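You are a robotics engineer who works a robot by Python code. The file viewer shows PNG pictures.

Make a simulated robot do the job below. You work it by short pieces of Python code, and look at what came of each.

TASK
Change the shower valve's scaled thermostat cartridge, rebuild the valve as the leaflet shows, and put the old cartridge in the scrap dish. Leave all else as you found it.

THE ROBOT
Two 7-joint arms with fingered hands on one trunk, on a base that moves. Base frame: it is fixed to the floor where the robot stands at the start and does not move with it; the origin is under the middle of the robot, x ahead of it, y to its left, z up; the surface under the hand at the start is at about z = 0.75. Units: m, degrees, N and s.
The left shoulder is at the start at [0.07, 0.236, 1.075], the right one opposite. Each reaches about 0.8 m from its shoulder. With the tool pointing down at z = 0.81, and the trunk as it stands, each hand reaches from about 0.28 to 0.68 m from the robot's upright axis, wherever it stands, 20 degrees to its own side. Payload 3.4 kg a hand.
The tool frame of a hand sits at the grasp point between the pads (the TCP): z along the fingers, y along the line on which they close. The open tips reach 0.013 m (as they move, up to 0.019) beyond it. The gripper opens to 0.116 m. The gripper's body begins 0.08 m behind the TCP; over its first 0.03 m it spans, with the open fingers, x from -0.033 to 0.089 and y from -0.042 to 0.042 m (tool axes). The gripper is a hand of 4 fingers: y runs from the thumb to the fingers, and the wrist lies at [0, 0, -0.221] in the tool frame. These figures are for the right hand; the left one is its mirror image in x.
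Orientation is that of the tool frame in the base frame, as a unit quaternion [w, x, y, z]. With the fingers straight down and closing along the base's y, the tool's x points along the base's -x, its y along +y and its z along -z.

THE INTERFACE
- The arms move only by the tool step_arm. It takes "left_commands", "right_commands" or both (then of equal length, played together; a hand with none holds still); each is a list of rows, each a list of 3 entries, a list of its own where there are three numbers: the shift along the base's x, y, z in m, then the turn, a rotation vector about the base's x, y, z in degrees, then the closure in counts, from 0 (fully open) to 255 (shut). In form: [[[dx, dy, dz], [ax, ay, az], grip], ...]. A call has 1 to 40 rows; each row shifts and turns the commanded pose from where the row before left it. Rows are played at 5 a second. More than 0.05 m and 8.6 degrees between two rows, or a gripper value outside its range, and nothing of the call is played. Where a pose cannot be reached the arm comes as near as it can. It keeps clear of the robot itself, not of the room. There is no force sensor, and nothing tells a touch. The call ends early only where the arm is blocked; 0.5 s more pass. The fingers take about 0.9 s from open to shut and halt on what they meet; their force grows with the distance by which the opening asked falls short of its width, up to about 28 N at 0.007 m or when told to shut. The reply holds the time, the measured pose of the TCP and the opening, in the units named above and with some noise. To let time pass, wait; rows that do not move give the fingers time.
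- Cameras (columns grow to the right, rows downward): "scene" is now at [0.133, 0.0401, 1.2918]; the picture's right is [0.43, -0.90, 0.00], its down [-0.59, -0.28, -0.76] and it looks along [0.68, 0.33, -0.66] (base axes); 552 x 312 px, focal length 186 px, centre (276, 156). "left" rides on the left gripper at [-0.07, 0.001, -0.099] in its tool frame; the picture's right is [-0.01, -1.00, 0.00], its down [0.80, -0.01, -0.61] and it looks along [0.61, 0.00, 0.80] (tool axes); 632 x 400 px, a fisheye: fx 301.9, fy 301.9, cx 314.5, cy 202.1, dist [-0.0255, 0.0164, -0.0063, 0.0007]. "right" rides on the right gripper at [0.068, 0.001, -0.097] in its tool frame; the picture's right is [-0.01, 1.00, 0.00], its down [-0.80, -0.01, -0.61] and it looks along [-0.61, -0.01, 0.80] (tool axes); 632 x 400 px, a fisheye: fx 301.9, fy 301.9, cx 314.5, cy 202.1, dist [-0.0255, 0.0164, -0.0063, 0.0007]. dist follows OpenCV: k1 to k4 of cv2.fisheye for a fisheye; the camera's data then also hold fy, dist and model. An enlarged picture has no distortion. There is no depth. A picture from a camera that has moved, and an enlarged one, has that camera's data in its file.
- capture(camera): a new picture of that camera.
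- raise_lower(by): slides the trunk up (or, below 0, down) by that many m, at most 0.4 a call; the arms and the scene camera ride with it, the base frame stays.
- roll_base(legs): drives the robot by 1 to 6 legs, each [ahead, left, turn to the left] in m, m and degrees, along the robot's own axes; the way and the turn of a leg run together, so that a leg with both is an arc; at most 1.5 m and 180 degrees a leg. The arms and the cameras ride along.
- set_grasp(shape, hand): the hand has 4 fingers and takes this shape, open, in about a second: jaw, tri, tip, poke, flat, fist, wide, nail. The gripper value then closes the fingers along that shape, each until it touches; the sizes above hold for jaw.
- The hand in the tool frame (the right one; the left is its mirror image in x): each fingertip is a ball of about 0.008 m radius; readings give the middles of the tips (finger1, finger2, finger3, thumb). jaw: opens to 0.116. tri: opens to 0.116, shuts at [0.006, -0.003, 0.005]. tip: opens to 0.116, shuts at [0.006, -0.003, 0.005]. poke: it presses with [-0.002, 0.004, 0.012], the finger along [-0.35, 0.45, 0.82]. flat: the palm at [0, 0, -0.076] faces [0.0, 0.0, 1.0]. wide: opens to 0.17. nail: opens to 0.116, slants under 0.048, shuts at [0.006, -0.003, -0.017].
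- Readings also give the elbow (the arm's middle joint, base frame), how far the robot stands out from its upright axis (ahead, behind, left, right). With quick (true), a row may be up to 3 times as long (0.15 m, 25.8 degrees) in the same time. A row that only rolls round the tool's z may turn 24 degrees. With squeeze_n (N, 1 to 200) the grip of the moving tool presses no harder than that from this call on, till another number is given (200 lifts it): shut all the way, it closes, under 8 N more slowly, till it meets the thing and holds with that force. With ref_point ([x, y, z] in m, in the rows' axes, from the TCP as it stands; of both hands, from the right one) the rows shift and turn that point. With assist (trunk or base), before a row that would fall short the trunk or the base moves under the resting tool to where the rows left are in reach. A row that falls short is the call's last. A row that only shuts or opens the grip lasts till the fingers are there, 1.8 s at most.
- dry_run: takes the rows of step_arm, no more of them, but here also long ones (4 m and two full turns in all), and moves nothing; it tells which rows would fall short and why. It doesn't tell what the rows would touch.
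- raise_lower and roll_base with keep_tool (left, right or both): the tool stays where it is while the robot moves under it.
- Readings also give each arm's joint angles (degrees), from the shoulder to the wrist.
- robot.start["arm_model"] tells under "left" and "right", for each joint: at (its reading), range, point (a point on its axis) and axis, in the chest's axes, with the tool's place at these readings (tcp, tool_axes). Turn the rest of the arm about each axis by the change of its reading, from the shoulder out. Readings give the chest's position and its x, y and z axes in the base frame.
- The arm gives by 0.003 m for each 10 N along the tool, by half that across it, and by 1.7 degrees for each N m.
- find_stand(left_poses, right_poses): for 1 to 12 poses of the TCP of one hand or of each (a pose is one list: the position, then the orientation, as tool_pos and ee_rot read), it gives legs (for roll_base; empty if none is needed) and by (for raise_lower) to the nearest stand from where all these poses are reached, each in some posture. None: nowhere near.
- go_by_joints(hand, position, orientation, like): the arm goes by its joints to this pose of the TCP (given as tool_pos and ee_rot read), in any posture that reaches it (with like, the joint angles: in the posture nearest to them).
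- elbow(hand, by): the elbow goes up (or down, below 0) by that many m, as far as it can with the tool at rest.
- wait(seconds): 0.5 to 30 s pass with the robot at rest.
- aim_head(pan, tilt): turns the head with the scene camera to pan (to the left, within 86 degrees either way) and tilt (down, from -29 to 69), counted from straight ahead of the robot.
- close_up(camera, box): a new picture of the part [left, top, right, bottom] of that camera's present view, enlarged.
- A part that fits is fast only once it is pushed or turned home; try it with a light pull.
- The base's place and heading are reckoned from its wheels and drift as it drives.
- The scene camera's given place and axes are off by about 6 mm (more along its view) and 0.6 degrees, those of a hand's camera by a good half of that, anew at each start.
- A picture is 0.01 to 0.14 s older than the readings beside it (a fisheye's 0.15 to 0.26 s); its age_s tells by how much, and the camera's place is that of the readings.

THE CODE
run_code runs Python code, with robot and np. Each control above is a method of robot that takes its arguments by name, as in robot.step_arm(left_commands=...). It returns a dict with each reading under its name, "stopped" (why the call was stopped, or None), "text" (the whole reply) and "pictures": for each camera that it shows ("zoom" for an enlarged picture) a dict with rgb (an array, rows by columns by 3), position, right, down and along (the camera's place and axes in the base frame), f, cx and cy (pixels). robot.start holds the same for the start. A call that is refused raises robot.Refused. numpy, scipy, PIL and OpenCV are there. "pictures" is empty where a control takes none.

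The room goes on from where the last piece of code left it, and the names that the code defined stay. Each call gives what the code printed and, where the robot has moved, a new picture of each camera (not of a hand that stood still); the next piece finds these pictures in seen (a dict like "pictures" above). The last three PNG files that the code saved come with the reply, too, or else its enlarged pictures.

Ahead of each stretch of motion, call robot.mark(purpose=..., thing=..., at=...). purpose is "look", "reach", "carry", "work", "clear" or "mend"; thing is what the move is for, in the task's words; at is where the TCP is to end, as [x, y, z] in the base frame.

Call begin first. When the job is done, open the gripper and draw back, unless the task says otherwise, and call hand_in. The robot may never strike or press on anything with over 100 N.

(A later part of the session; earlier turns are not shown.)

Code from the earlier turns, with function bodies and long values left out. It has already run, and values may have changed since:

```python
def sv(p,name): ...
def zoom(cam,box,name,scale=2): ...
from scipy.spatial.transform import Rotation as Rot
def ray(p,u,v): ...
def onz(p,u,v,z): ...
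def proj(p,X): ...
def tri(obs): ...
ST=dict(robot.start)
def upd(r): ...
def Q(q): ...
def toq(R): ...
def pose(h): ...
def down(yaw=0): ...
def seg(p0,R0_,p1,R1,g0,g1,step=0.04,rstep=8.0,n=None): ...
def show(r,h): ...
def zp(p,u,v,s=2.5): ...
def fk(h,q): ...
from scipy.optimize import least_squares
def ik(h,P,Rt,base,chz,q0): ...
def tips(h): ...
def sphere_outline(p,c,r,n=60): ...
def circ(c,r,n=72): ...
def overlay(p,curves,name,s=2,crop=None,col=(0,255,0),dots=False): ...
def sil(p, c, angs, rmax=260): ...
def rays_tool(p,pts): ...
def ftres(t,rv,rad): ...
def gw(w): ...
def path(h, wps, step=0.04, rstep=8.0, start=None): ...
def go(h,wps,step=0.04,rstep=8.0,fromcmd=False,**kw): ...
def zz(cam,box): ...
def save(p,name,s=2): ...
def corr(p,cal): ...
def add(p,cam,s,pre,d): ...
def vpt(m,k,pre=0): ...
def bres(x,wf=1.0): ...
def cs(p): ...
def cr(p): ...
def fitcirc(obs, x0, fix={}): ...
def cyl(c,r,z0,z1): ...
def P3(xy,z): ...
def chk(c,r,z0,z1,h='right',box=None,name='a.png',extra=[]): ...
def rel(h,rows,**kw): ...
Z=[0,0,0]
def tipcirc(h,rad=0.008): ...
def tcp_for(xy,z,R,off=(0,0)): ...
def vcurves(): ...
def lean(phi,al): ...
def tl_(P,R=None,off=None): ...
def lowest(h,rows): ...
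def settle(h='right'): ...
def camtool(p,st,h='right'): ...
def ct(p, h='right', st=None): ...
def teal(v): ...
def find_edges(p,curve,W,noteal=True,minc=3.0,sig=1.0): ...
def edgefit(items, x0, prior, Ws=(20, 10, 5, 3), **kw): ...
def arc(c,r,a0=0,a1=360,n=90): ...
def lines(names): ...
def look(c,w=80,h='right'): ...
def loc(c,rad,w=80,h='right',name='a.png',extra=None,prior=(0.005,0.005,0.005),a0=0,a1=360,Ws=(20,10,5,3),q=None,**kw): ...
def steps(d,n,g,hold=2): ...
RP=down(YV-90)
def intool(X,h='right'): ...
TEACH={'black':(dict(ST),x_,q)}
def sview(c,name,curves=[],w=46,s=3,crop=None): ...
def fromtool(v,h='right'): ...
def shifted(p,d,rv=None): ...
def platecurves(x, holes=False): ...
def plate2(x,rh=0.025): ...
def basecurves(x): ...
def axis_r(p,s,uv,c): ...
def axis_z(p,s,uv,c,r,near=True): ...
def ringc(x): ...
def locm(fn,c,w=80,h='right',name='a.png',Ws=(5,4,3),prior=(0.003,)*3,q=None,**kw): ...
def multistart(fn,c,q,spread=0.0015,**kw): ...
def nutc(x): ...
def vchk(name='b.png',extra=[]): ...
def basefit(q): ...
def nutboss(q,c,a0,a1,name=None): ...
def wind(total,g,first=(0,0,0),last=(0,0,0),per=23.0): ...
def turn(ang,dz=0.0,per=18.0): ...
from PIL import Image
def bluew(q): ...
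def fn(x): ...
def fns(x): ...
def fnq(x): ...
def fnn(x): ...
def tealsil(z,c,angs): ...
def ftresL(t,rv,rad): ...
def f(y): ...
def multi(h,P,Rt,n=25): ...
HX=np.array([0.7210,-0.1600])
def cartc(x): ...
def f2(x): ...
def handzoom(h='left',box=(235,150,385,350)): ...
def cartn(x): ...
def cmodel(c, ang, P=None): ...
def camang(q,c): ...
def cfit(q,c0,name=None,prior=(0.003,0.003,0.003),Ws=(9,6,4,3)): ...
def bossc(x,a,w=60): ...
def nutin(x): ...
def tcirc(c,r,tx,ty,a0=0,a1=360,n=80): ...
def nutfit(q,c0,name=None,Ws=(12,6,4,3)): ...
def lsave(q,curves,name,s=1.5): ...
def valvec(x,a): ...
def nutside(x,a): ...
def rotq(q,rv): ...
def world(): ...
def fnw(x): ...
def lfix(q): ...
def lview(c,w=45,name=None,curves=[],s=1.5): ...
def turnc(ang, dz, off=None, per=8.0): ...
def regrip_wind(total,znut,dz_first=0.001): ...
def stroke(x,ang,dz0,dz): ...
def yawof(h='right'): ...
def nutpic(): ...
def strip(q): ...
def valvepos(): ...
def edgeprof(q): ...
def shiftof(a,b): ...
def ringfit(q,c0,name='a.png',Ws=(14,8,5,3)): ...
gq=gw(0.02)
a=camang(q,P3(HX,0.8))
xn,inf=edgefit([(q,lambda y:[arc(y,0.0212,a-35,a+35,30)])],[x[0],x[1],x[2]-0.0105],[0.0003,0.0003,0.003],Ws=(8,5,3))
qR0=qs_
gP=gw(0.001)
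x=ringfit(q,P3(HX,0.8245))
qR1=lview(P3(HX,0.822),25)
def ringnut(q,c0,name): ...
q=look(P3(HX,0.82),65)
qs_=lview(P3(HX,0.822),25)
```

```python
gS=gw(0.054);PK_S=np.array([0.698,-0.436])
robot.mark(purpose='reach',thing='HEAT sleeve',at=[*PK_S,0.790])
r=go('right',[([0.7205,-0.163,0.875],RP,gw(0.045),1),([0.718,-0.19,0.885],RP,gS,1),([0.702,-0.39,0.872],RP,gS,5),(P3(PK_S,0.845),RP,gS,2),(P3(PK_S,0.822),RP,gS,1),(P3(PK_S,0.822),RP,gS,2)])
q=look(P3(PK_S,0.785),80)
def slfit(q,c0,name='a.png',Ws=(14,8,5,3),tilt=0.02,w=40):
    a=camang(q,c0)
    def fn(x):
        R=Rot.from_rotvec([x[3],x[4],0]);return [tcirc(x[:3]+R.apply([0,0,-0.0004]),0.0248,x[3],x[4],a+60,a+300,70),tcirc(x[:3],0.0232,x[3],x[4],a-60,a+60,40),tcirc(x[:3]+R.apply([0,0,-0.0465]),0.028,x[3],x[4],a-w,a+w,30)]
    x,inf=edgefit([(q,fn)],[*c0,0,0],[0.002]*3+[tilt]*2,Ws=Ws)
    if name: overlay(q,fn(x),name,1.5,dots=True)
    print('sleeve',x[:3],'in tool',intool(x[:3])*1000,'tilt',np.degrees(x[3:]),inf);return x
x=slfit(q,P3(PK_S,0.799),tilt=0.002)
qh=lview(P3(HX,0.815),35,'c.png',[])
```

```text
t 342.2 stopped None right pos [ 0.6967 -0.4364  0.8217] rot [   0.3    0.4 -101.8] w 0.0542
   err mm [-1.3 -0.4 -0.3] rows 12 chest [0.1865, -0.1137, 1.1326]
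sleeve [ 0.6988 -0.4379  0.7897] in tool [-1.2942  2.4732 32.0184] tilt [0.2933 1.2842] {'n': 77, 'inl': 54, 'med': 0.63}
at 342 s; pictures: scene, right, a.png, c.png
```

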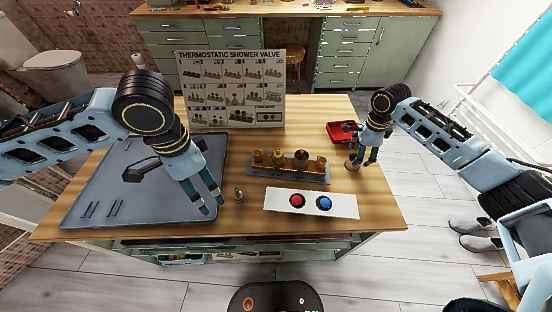

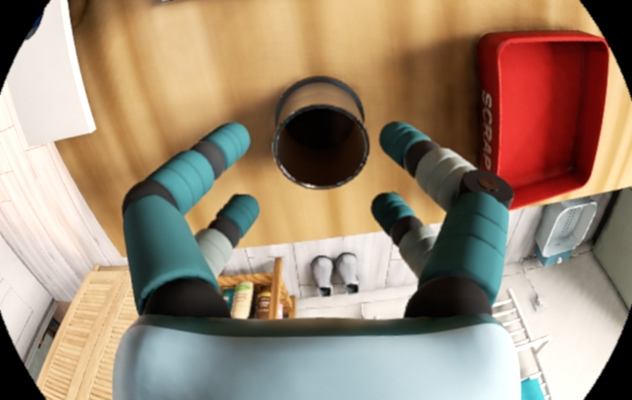

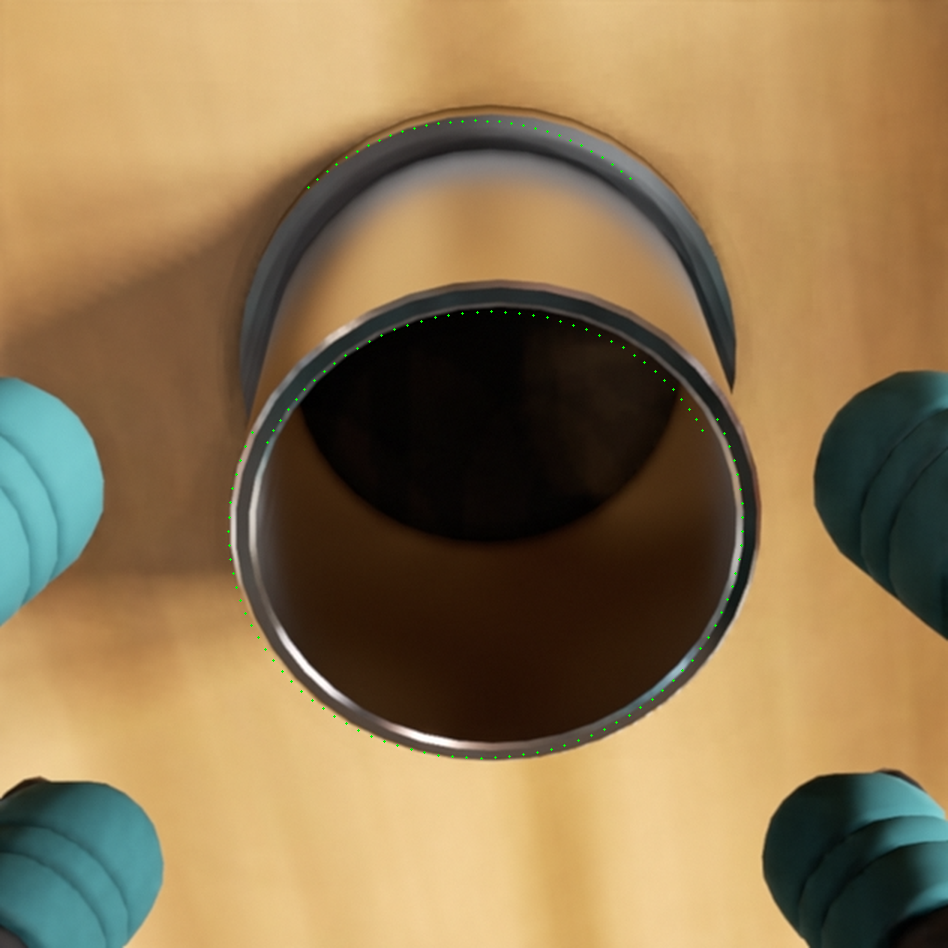

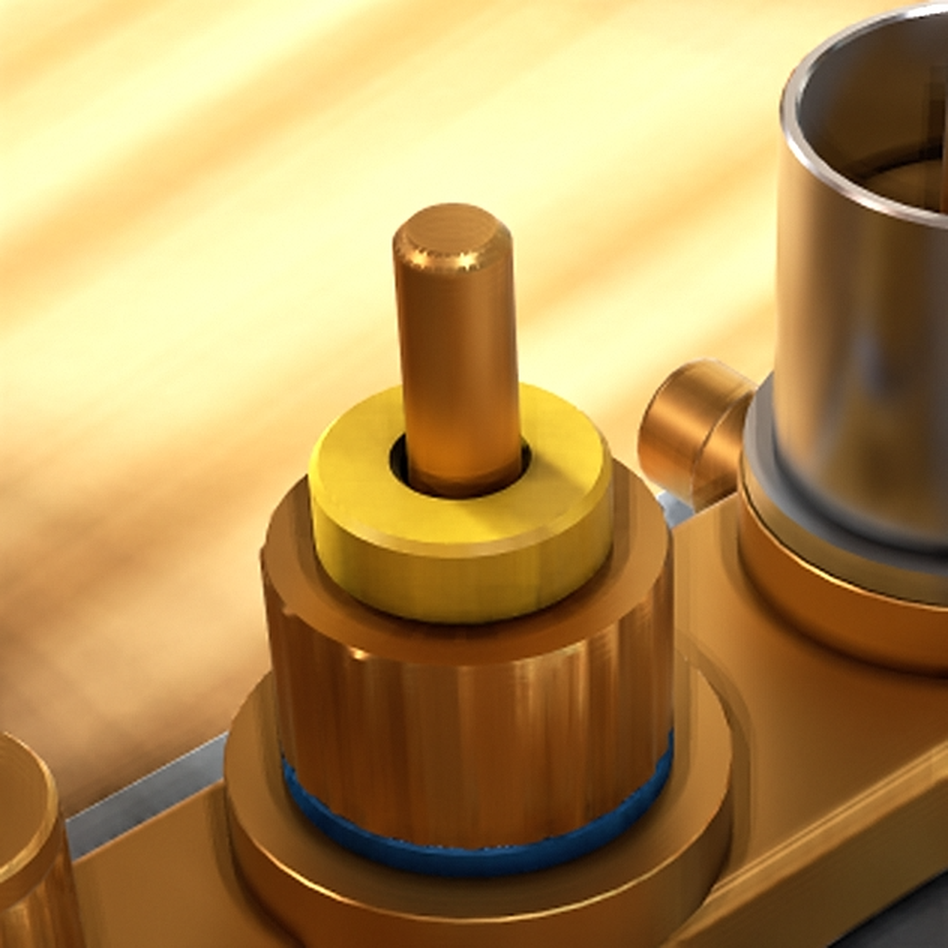

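```python
a=camang(q,P3(PK_S,0.79));c0=onz(q,496/1.5,520/1.5,0.7985);print(c0)
def slm(x,P,a,w=50):
    R=Rot.from_rotvec([x[3],x[4],0]);ro,ri,rf,hf=P
    return [tcirc(x[:3]+R.apply([0,0,-0.0004]),ro,x[3],x[4],0,360,90),tcirc(x[:3]+R.apply([0,0,-0.0004]),ri,x[3],x[4],a-50,a+50,30),tcirc(x[:3]+R.apply([0,0,hf]),rf,x[3],x[4],a-w,a+w,30)]
y,inf=edgefit([(q,lambda y:slm(np.r_[y[:3],0,0],y[3:],a))],[*c0,0.0248,0.0223,0.028,-0.0465],[0.002,0.002,0.0003,0.0005,0.0005,0.0005,0.001],Ws=(8,5,3));print(y,inf)
SP_=y[3:].copy();overlay(q,slm(np.r_[y[:3],0,0],SP_,a),'a.png',1.5,dots=True);print(intool(y[:3])*1000);xS=y[:3]
def slfit(q,c0,name='a.png',Ws=(12,7,4,3),tilt=0.02,w=25):
    a=camang(q,c0);x,inf=edgefit([(q,lambda x:slm(x,SP_,a,w))],[*c0,0,0],[0.002]*3+[tilt]*2,Ws=Ws)
    if name: overlay(q,slm(x,SP_,a,w),name,1.5,dots=True)
    print('sleeve',x[:3],'in tool',intool(x[:3])*1000,'tilt',np.degrees(x[3:]),inf);return x
```

```text
[ 0.7011 -0.4308  0.7985]
[ 0.7013 -0.4306  0.7985  0.0243  0.0212  0.0278 -0.0381] {'n': 76, 'inl': 48, 'med': 0.55}
[ 6.4043  3.3528 23.269 ]
at 342 s; pictures: a.png
```

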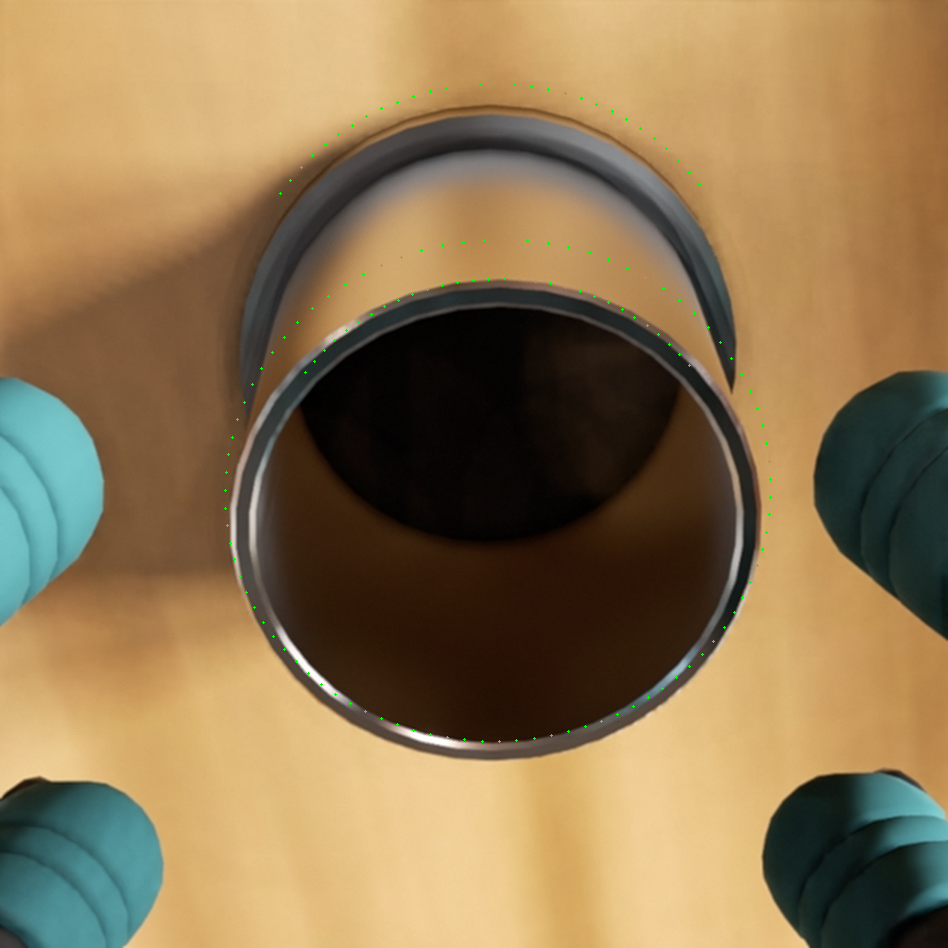

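```python
pts=np.array([onz(q,u/1.5,v/1.5,0.798) for u,v in [(497,280),(490,759),(231,520),(761,520),(676,700),(310,697)]])
s=least_squares(lambda y:np.linalg.norm(pts[:,:2]-y[:2],axis=1)-y[2],[0.70,-0.433,0.025]);print(s.x,s.fun*1000)
y,inf=edgefit([(q,lambda y:slm(np.r_[y[:3],0,0],y[3:],a))],[*s.x[:2],0.7984,s.x[2],s.x[2]-0.0025,0.0285,-0.0465],[0.001,0.001,0.0002,0.0005,0.0005,0.0005,0.001],Ws=(4,3,3));print(y,inf)
SP_=y[3:].copy();overlay(q,slm(np.r_[y[:3],0,0],SP_,a),'a.png',1.5,dots=True);print(intool(y[:3])*1000);xS=y[:3]
```

```text
[ 0.7006 -0.4335  0.024 ] [-0.0163 -0.3584 -0.0057 -0.1042  0.3077  0.1769]
[ 0.7005 -0.4333  0.7984  0.0239  0.0216  0.0284 -0.046 ] {'n': 119, 'inl': 104, 'med': 0.3}
[ 3.6796  3.1725 23.3315]
at 342 s; pictures: a.png
```

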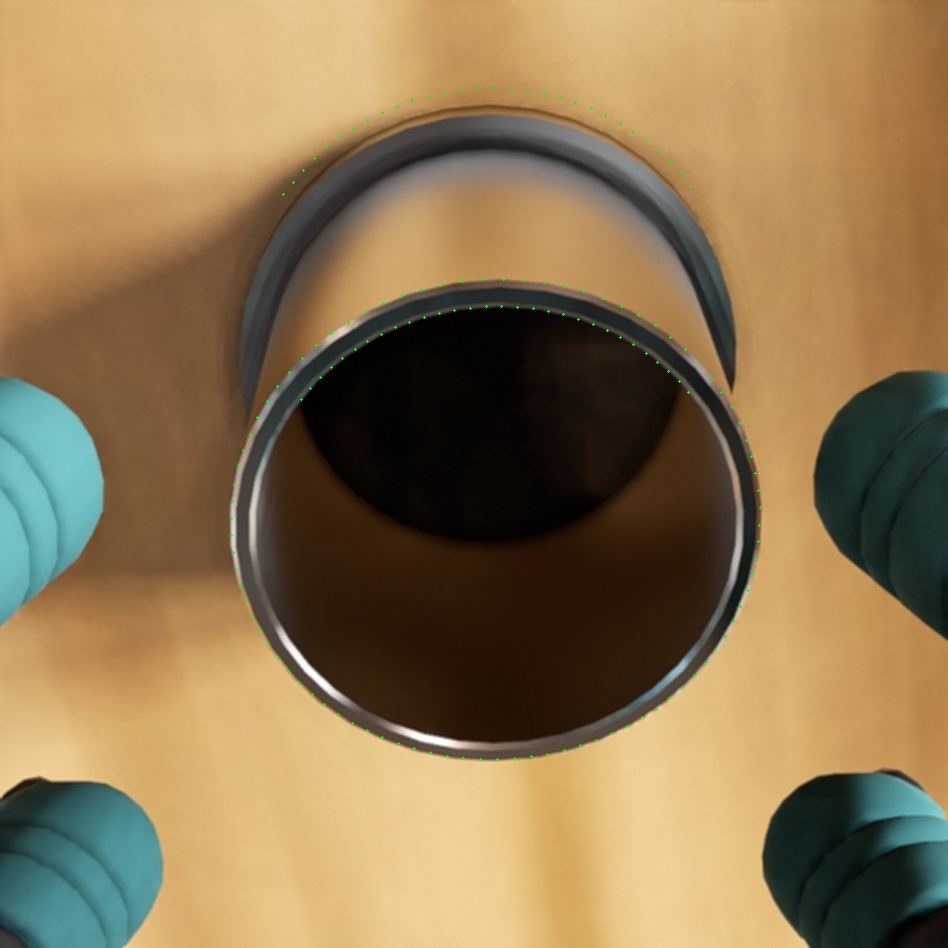

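```python
d=pose('right')[1].apply([0.002,0.003,0])
r=rel('right',[[[d[0],d[1],-0.012],Z,gS],[[0,0,-0.012],Z,gS],[[0,0,-0.008],Z,gS],[Z,Z,gS],[Z,Z,gw(0.042)],[Z,Z,255],[Z,Z,255]],squeeze_n=7)
print(ST['right_fingertips']);tipcirc('right')
q=look(fromtool([0,0,0.008]),90);overlay(q,slm(np.r_[fromtool([0,0,-0.008]),0,0],SP_,a),'a.png',1.5,dots=True)
```

```text
t 345.2 stopped None right pos [ 0.6994 -0.4357  0.7906] rot [   0.3    0.3 -101.8] w 0.0351
[[0.019, 0.0239, 0.0037], [-0.0196, 0.0237, 0.0033], [-0.0188, -0.0247, 0.0043], [0.019, -0.0247, 0.0039]]
tips centre [ 0.6991 -0.4357] r 0.0229 res [-0.1  0.1 -0.1  0.1] z [0.787  0.7872 0.7862 0.7868]
at 345 s; pictures: scene, right, a.png
```

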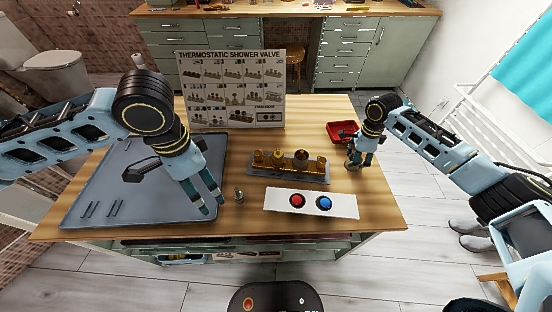

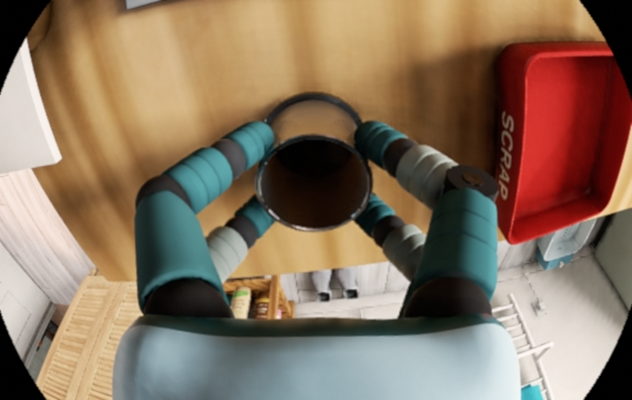

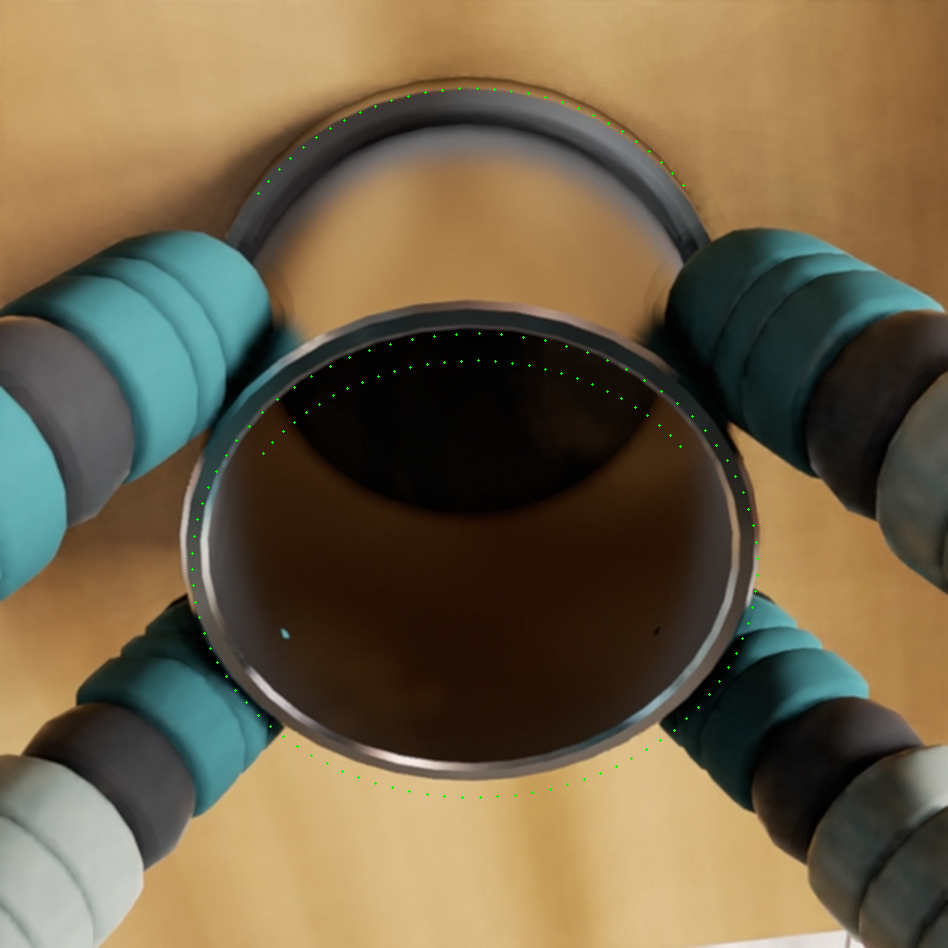

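```python
p=pose('right')[0];a=camang(q,p)
best=None
for z in np.arange(0.791,0.799,0.0005):
    pts=np.array([onz(q,u/1.5,v/1.5,z) for u,v in [(470,300),(470,778),(180,535),(759,535),(640,735),(300,735)]])
    s=least_squares(lambda y:np.linalg.norm(pts[:,:2]-y[:2],axis=1)-y[2],[0.70,-0.433,0.025]);e=np.linalg.norm(s.x[:2]-p[:2])
    if best is None or e<best[0]: best=(e,z,s.x)
print(best)
y,inf=edgefit([(q,lambda y:slm(np.r_[y[:3],0,0],y[3:],a,35))],[*best[2][:2],best[1]+0.0004,best[2][2],best[2][2]-0.0024,0.0287,0.7503-best[1]],[0.0005,0.0005,0.001,0.0005,0.0005,0.0005,0.001],Ws=(6,4,3));print(y,inf)
SP_=y[3:].copy();SL_T=intool(y[:3]);print(SL_T*1000)
robot.mark(purpose='carry',thing='HEAT sleeve',at=[*HX,0.823])
r=go('right',[([p[0],p[1],0.805],RP,255,2),([0.700,-0.425,0.86],RP,255,2),([0.703,-0.39,0.905],RP,255,2),([0.7195,-0.175,0.912],RP,255,6),(P3(HX-[0.0005,0.0005],0.90),RP,255,1),(P3(HX-[0.0005,0.0005],0.862),RP,255,3),(P3(HX-[0.0005,0.0005],0.862),RP,255,2)])
q=look(fromtool([0,0,0.02]),95);x=slfit(q,fromtool(SL_T))
qb_=look(P3(HX,0.79),60);a=camang(qb_,P3(HX,0.8))
def bn(x): return [arc([x[0],x[1],x[2]],0.0288,a-60,a+60,50),arc([x[0],x[1],x[2]+0.002],0.0222,a-35,a+35,30)]
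xb,inf=edgefit([(qb_,bn)],P3(HX,0.783),[0.002,0.002,0.0005],Ws=(12,6,4));print(xb,inf,intool(xb)*1000);overlay(qb_,bn(xb),'b.png',1.5,dots=True)
qh=lview(P3(HX,0.82),40,'c.png',[])
```

```text
(np.float64(0.00041389205671218444), np.float64(0.7944999999999997), array([ 0.699 , -0.4357,  0.025 ]))
[ 0.699  -0.4357  0.7949  0.025   0.0226  0.0279 -0.0483] {'n': 124, 'inl': 113, 'med': 0.29}
[-0.0714 -0.3882 -4.2665]
t 348.9 stopped None right pos [ 0.7229 -0.1604  0.862 ] rot [  -0.3   -0.3 -102.3] w 0.0342
   err mm [2.4 0.1 0. ] rows 18 chest [0.1877, -0.1119, 1.1301]
sleeve [ 0.7222 -0.1634  0.8605] in tool [-3.0317 -0.0803  1.4939] tilt [-0.3292  0.7598] {'n': 110, 'inl': 88, 'med': 0.48}
[ 0.7211 -0.1606  0.7801] {'n': 72, 'inl': 58, 'med': 0.39} [-0.0805 -1.8039 81.8782]
at 349 s; pictures: scene, right, a.png, b.png, c.png
```

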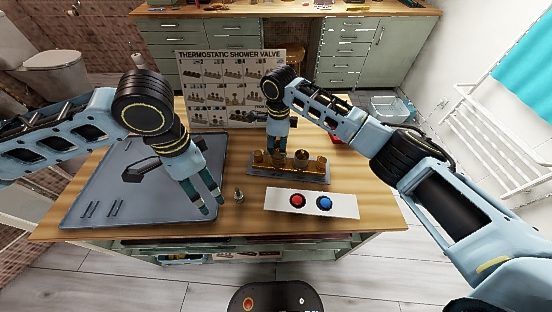

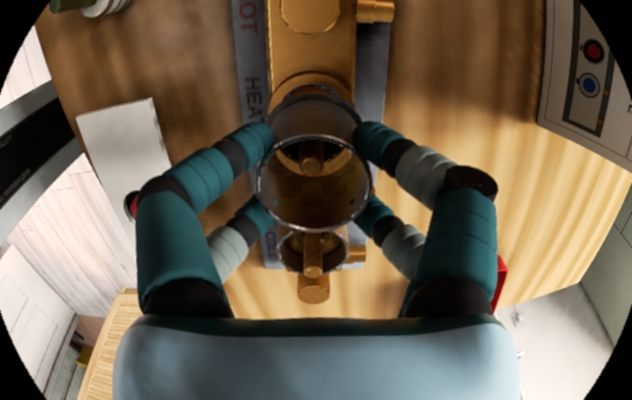

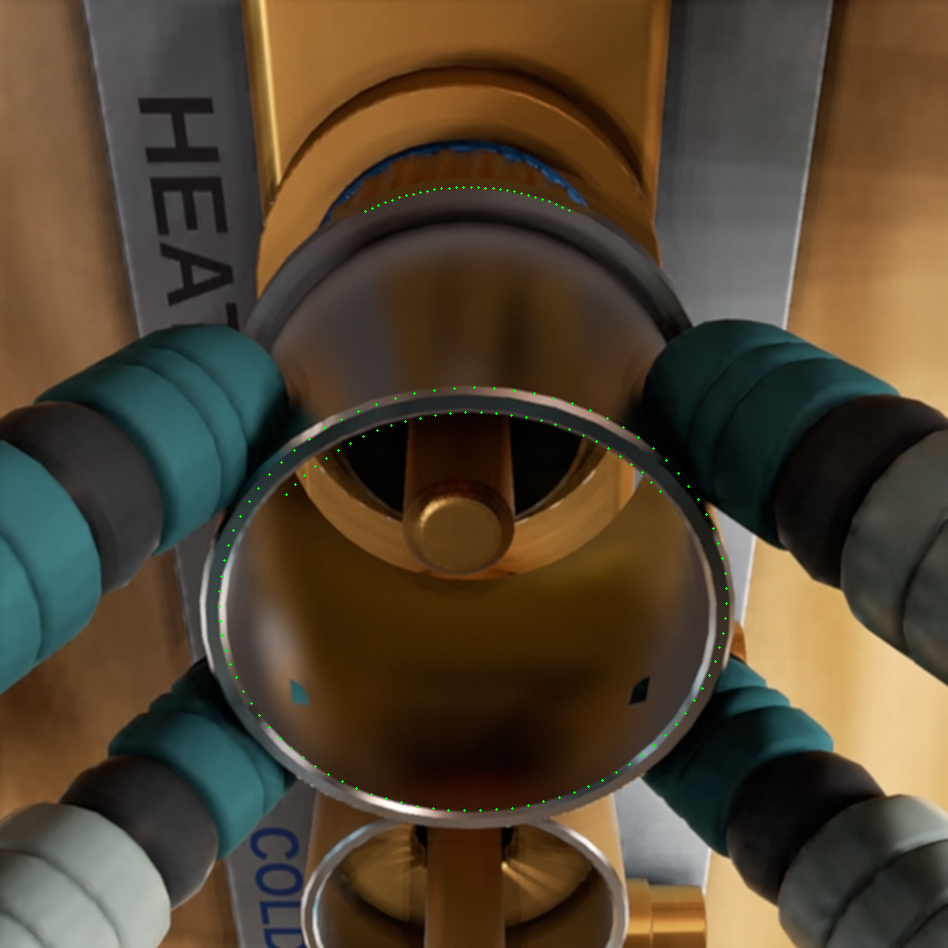

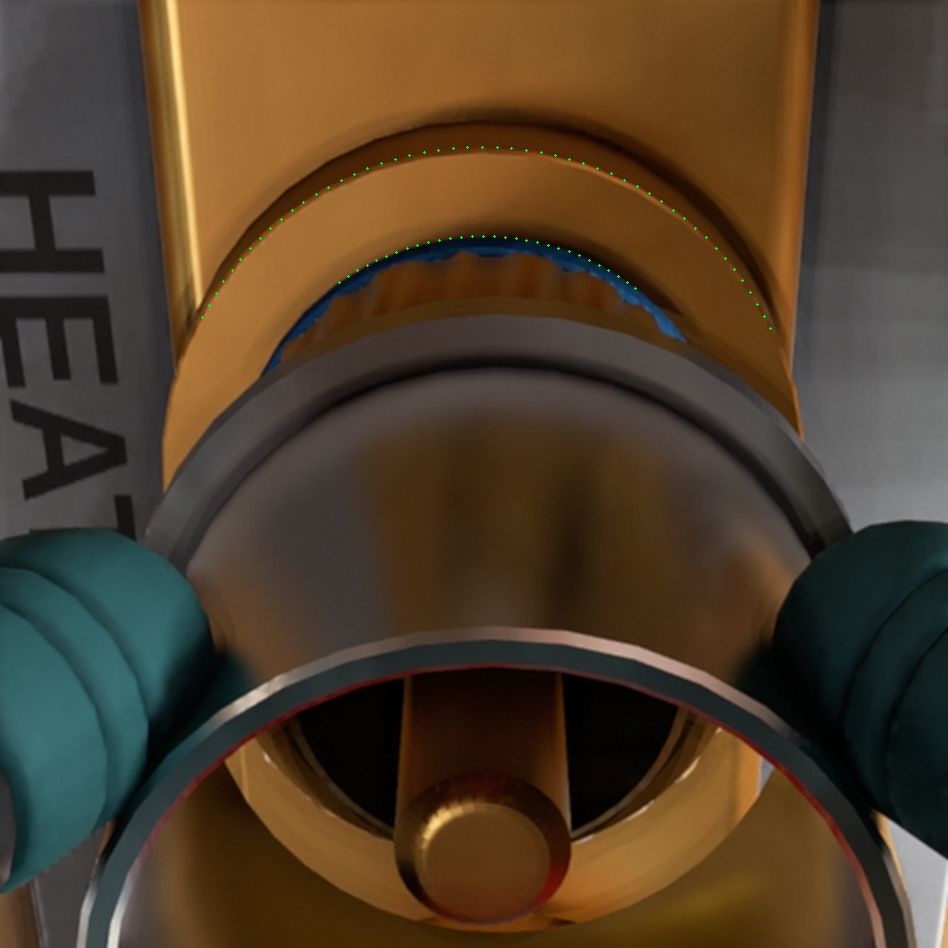

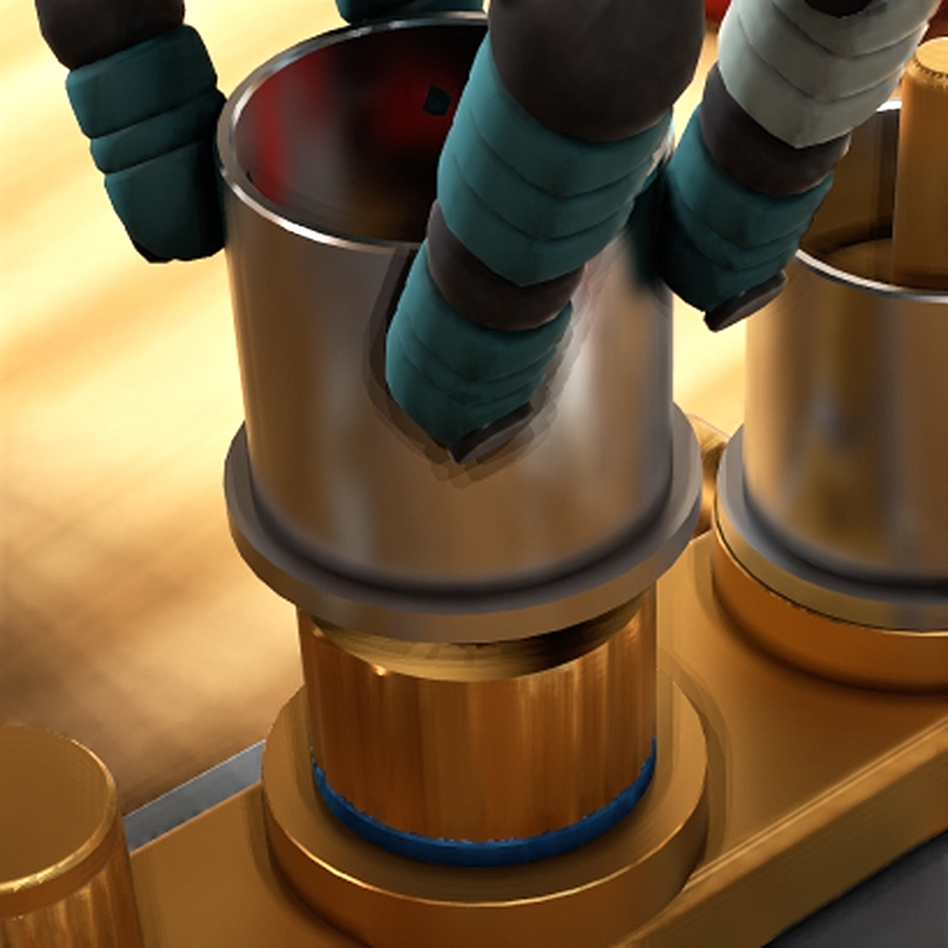

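```python
r=rel('right',[[[-0.0016,0.0002,-0.004],Z,255],[[0,0,-0.003],Z,255],[Z,Z,255],[Z,Z,255]])
q=look(fromtool([0,0,0.02]),95)
best=None
for dz in (-0.002,0,0.002):
    c0=fromtool(SL_T+[0,0,dz]);a=camang(q,c0);x,inf=edgefit([(q,lambda x:slm(x,SP_,a,25))],[*c0,0,0],[0.001]*3+[0.02]*2,Ws=(4,3,3))
    print(intool(x[:3])*1000,np.degrees(x[3:]),inf)
    if best is None or inf['inl']>best[1]['inl']: best=(x,inf)
x=best[0];overlay(q,slm(x,SP_,a,25),'a.png',1.5,dots=True)
bot=x[:3]+Rot.from_rotvec([x[3],x[4],0]).apply([0,0,-0.045])
qb_=look(P3(HX,0.79),60);xb,inf=edgefit([(qb_,bn)],P3(HX,0.782),[0.002,0.002,0.0003],Ws=(12,6,4));print(xb,inf,intool(xb)*1000,'bottom-axis',(bot-xb)*1000);overlay(qb_,bn(xb),'b.png',1.5,dots=True)
qh=lview(P3(HX,0.81),40,'c.png',[np.linspace(P3(HX,0.78),P3(HX,0.87),30)])
```

```text
t 349.8 stopped None right pos [ 0.72   -0.1599  0.8548] rot [  -0.3   -0.3 -102.3] w 0.0342
[-0.4028 -0.692  -5.3564] [ 0.0866 -1.0045] {'n': 59, 'inl': 44, 'med': 0.54}
[-0.1418 -0.7081 -4.3555] [-0.3366  0.057 ] {'n': 105, 'inl': 98, 'med': 0.22}
[-0.9306 -0.578  -1.6016] [ 1.2102 -1.045 ] {'n': 87, 'inl': 59, 'med': 0.6}
[ 0.7202 -0.1598  0.7817] {'n': 73, 'inl': 59, 'med': 0.52} [ 0.5835  0.1543 73.0712] bottom-axis [-0.9952 -0.3531 32.4298]
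at 350 s; pictures: scene, right, a.png, b.png, c.png
```

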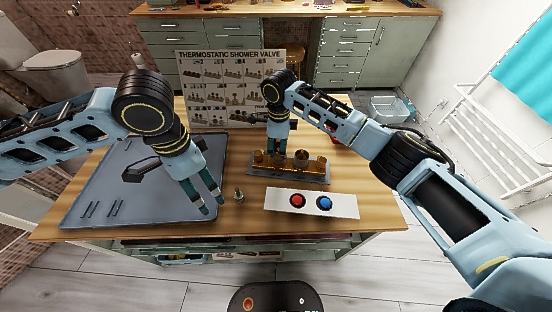

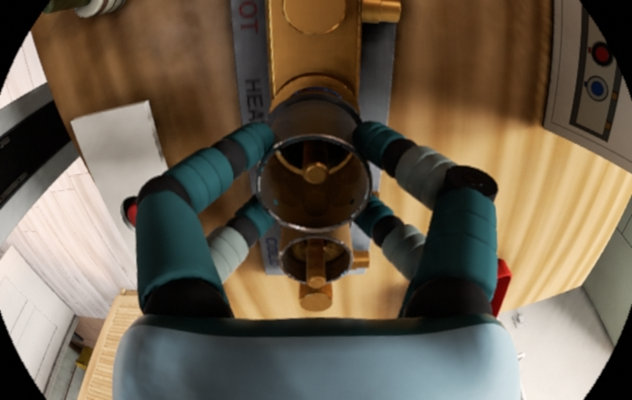

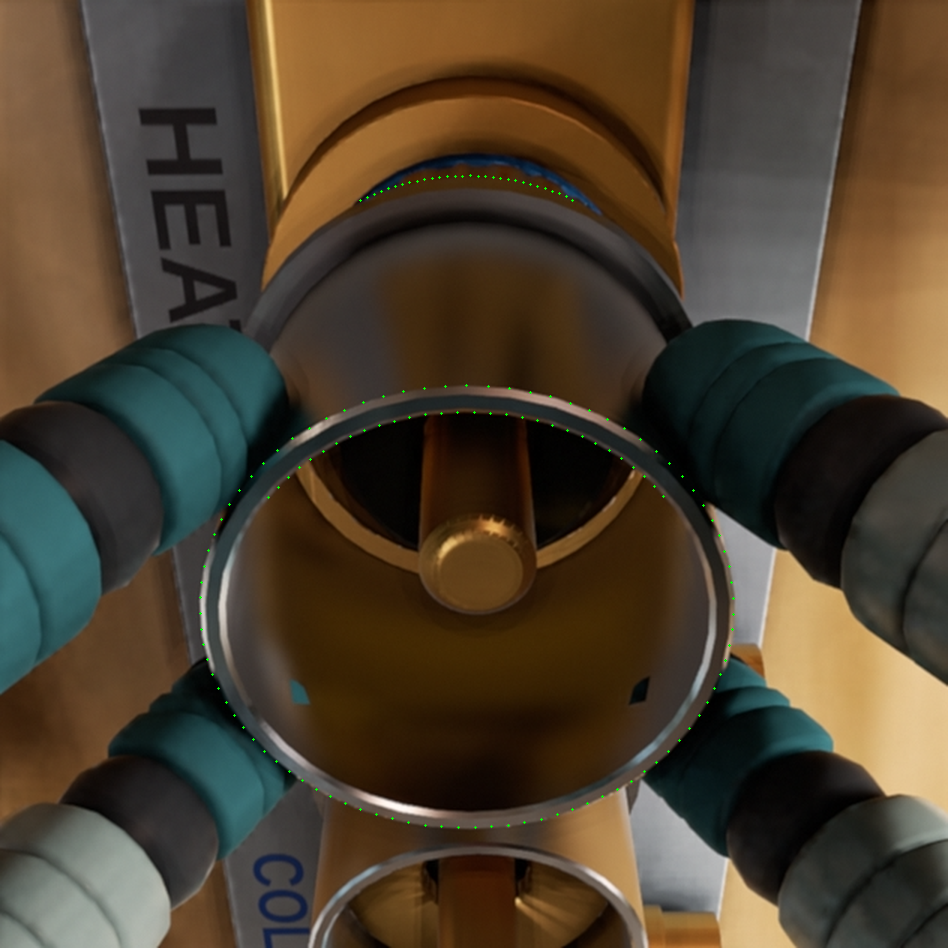

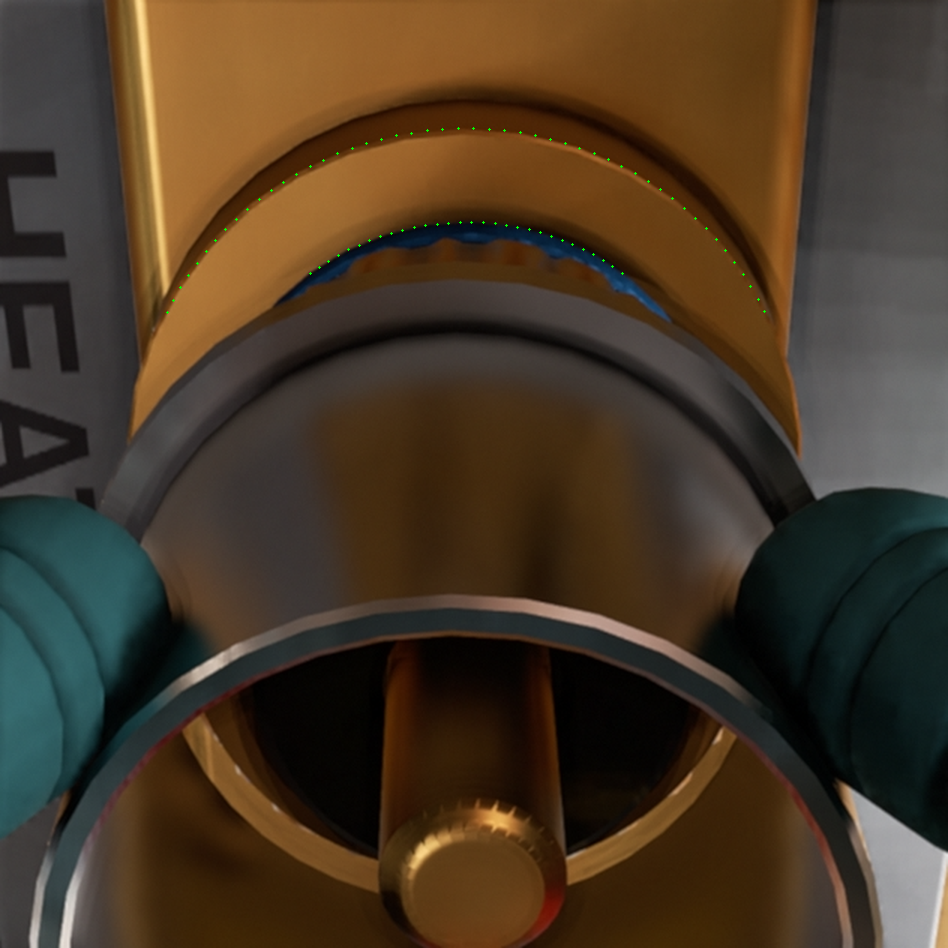

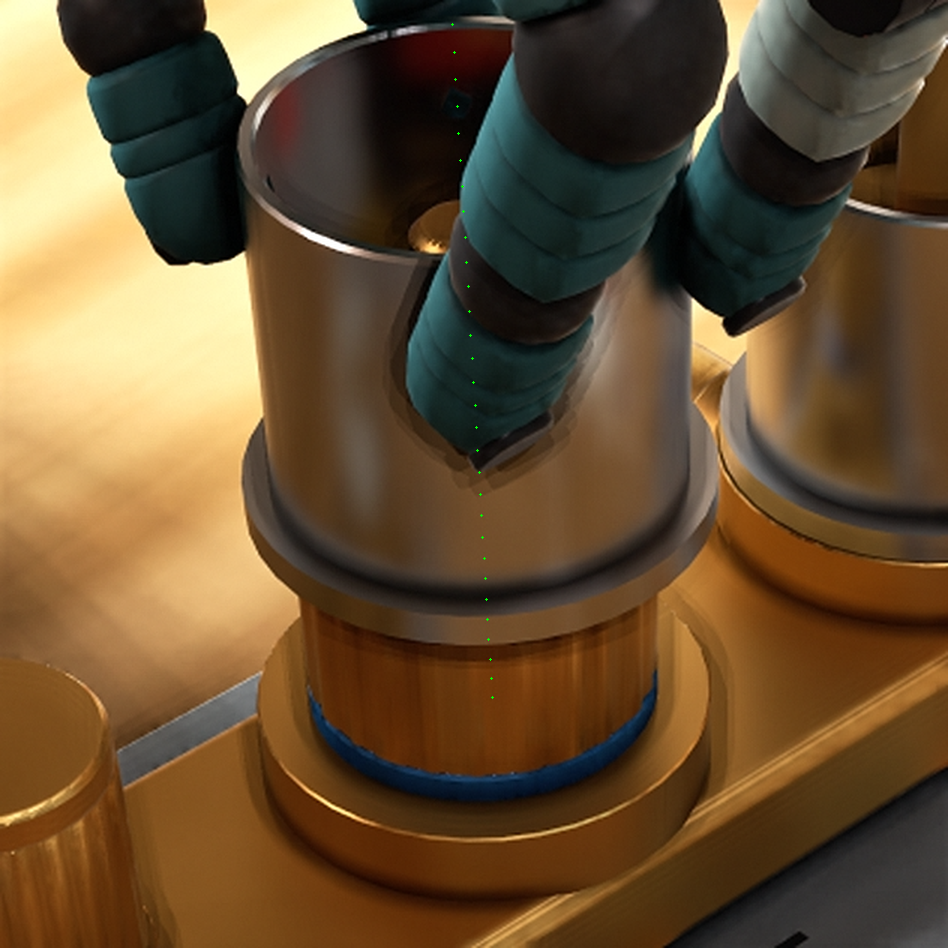

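```python
r=rel('right',[[[0.0007,0.0003,0],Z,255]]+[[[0,0,-0.002],Z,255]]*4+[[Z,Z,255]]*2)
def slchk(name='a.png'):
    q=look(fromtool([0,0,0.02]),95);best=None
    for dz in (-0.004,-0.002,0,0.002):
        c0=fromtool(SL_T+[0,0,dz]);a=camang(q,c0);x,inf=edgefit([(q,lambda x:slm(x,SP_,a,25))],[*c0,0,0],[0.001]*3+[0.02]*2,Ws=(4,3,3))
        if best is None or inf['inl']>best[1]['inl']: best=(x,inf)
    x,inf=best;print('sleeve',x[:3],intool(x[:3])*1000,np.degrees(x[3:]),inf);overlay(q,slm(x,SP_,a,25),name,1.5,dots=True);return x
x=slchk()
qh=lview(P3(HX,0.81),40,'c.png',[])
```

```text
t 351.3 stopped None right pos [ 0.7216 -0.1609  0.8467] rot [  -0.3   -0.3 -102.3] w 0.0342
sleeve [ 0.7209 -0.1609  0.851 ] [-0.1645 -0.7085 -4.3266] [-0.4587  0.0415] {'n': 119, 'inl': 114, 'med': 0.27}
at 351 s; pictures: scene, right, a.png, c.png
```

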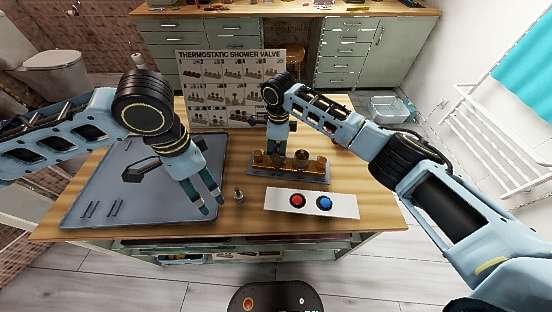

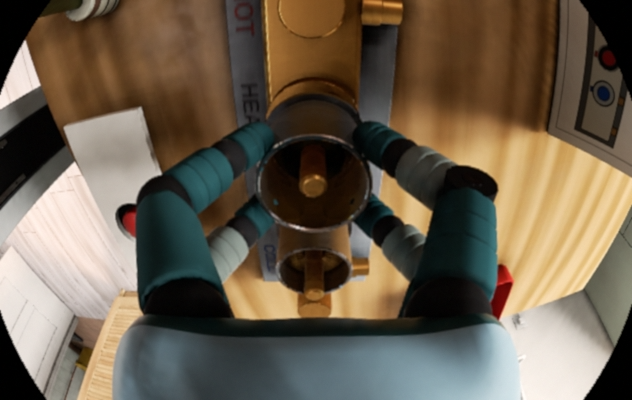

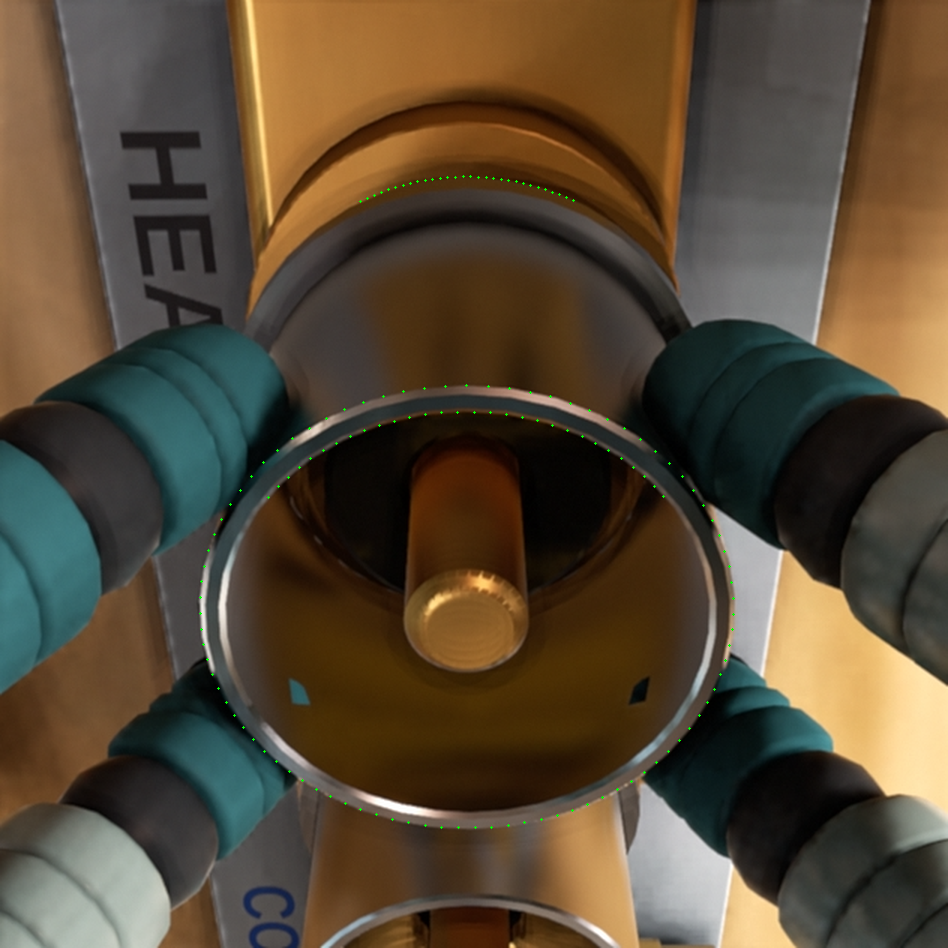

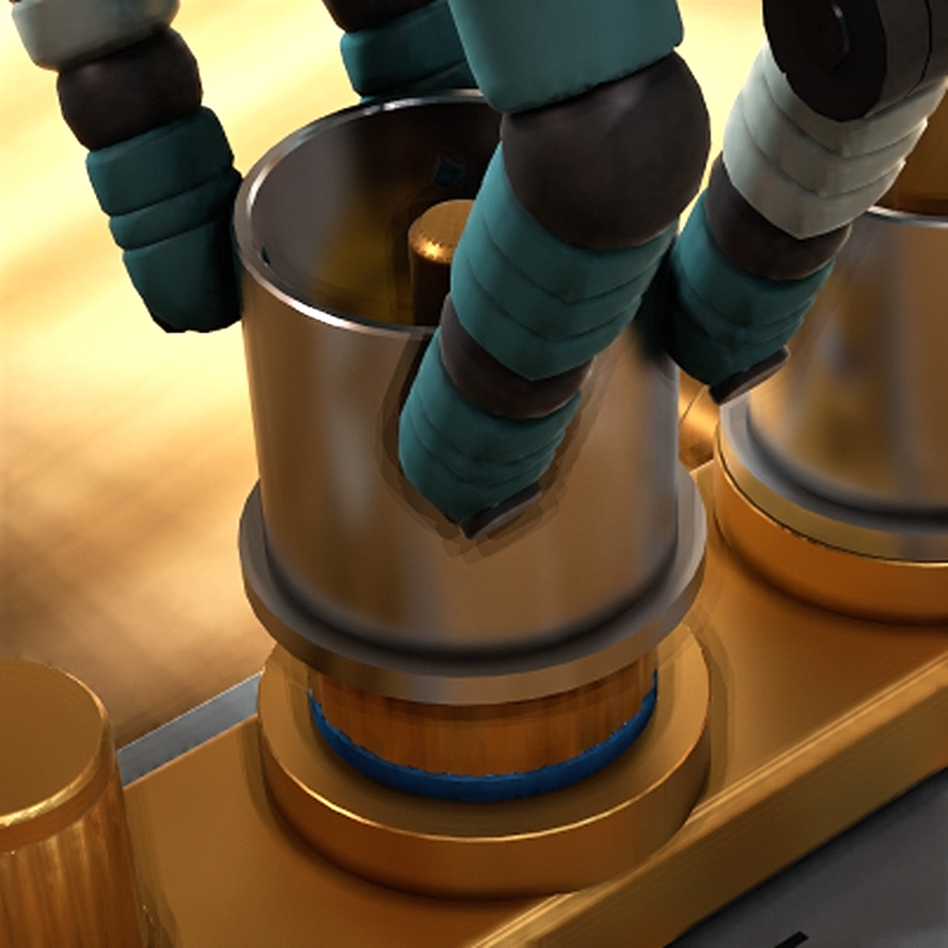

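```python
r=rel('right',[[[0,0,-0.004],Z,255]]*3+[[[0,0,-0.0025],Z,255]]*3+[[Z,Z,255]]*2)
x=slchk();qh0=lview(P3(HX,0.80),40)
robot.mark(purpose='work',thing='HEAT sleeve (push home)',at=[*HX,0.824])
r=rel('right',[[[0,0,-0.0018],Z,255]]*4+[[Z,Z,255]]*2,squeeze_n=11)
x=slchk();qh=lview(P3(HX,0.80),40);Image.fromarray(np.hstack([qh0['rgb'][::-1,::-1],qh['rgb'][::-1,::-1]])).resize((1896,948),Image.LANCZOS).save('c.png')
```

```text
t 353.0 stopped None right pos [ 0.7212 -0.1592  0.8267] rot [  -0.3   -0.3 -102.3] w 0.0342
sleeve [ 0.7205 -0.1591  0.8312] [-0.0594 -0.7292 -4.4863] [-0.1376  0.2968] {'n': 123, 'inl': 115, 'med': 0.19}
t 354.3 stopped None right pos [ 0.7213 -0.1595  0.8256] rot [  -0.3   -0.1 -102.3] w 0.0341
sleeve [ 0.7209 -0.1594  0.8313] [ 0.0084 -0.4435 -5.6976] [0.4049 0.4847] {'n': 122, 'inl': 107, 'med': 0.27}
at 354 s; pictures: scene, right, a.png, c.png
```

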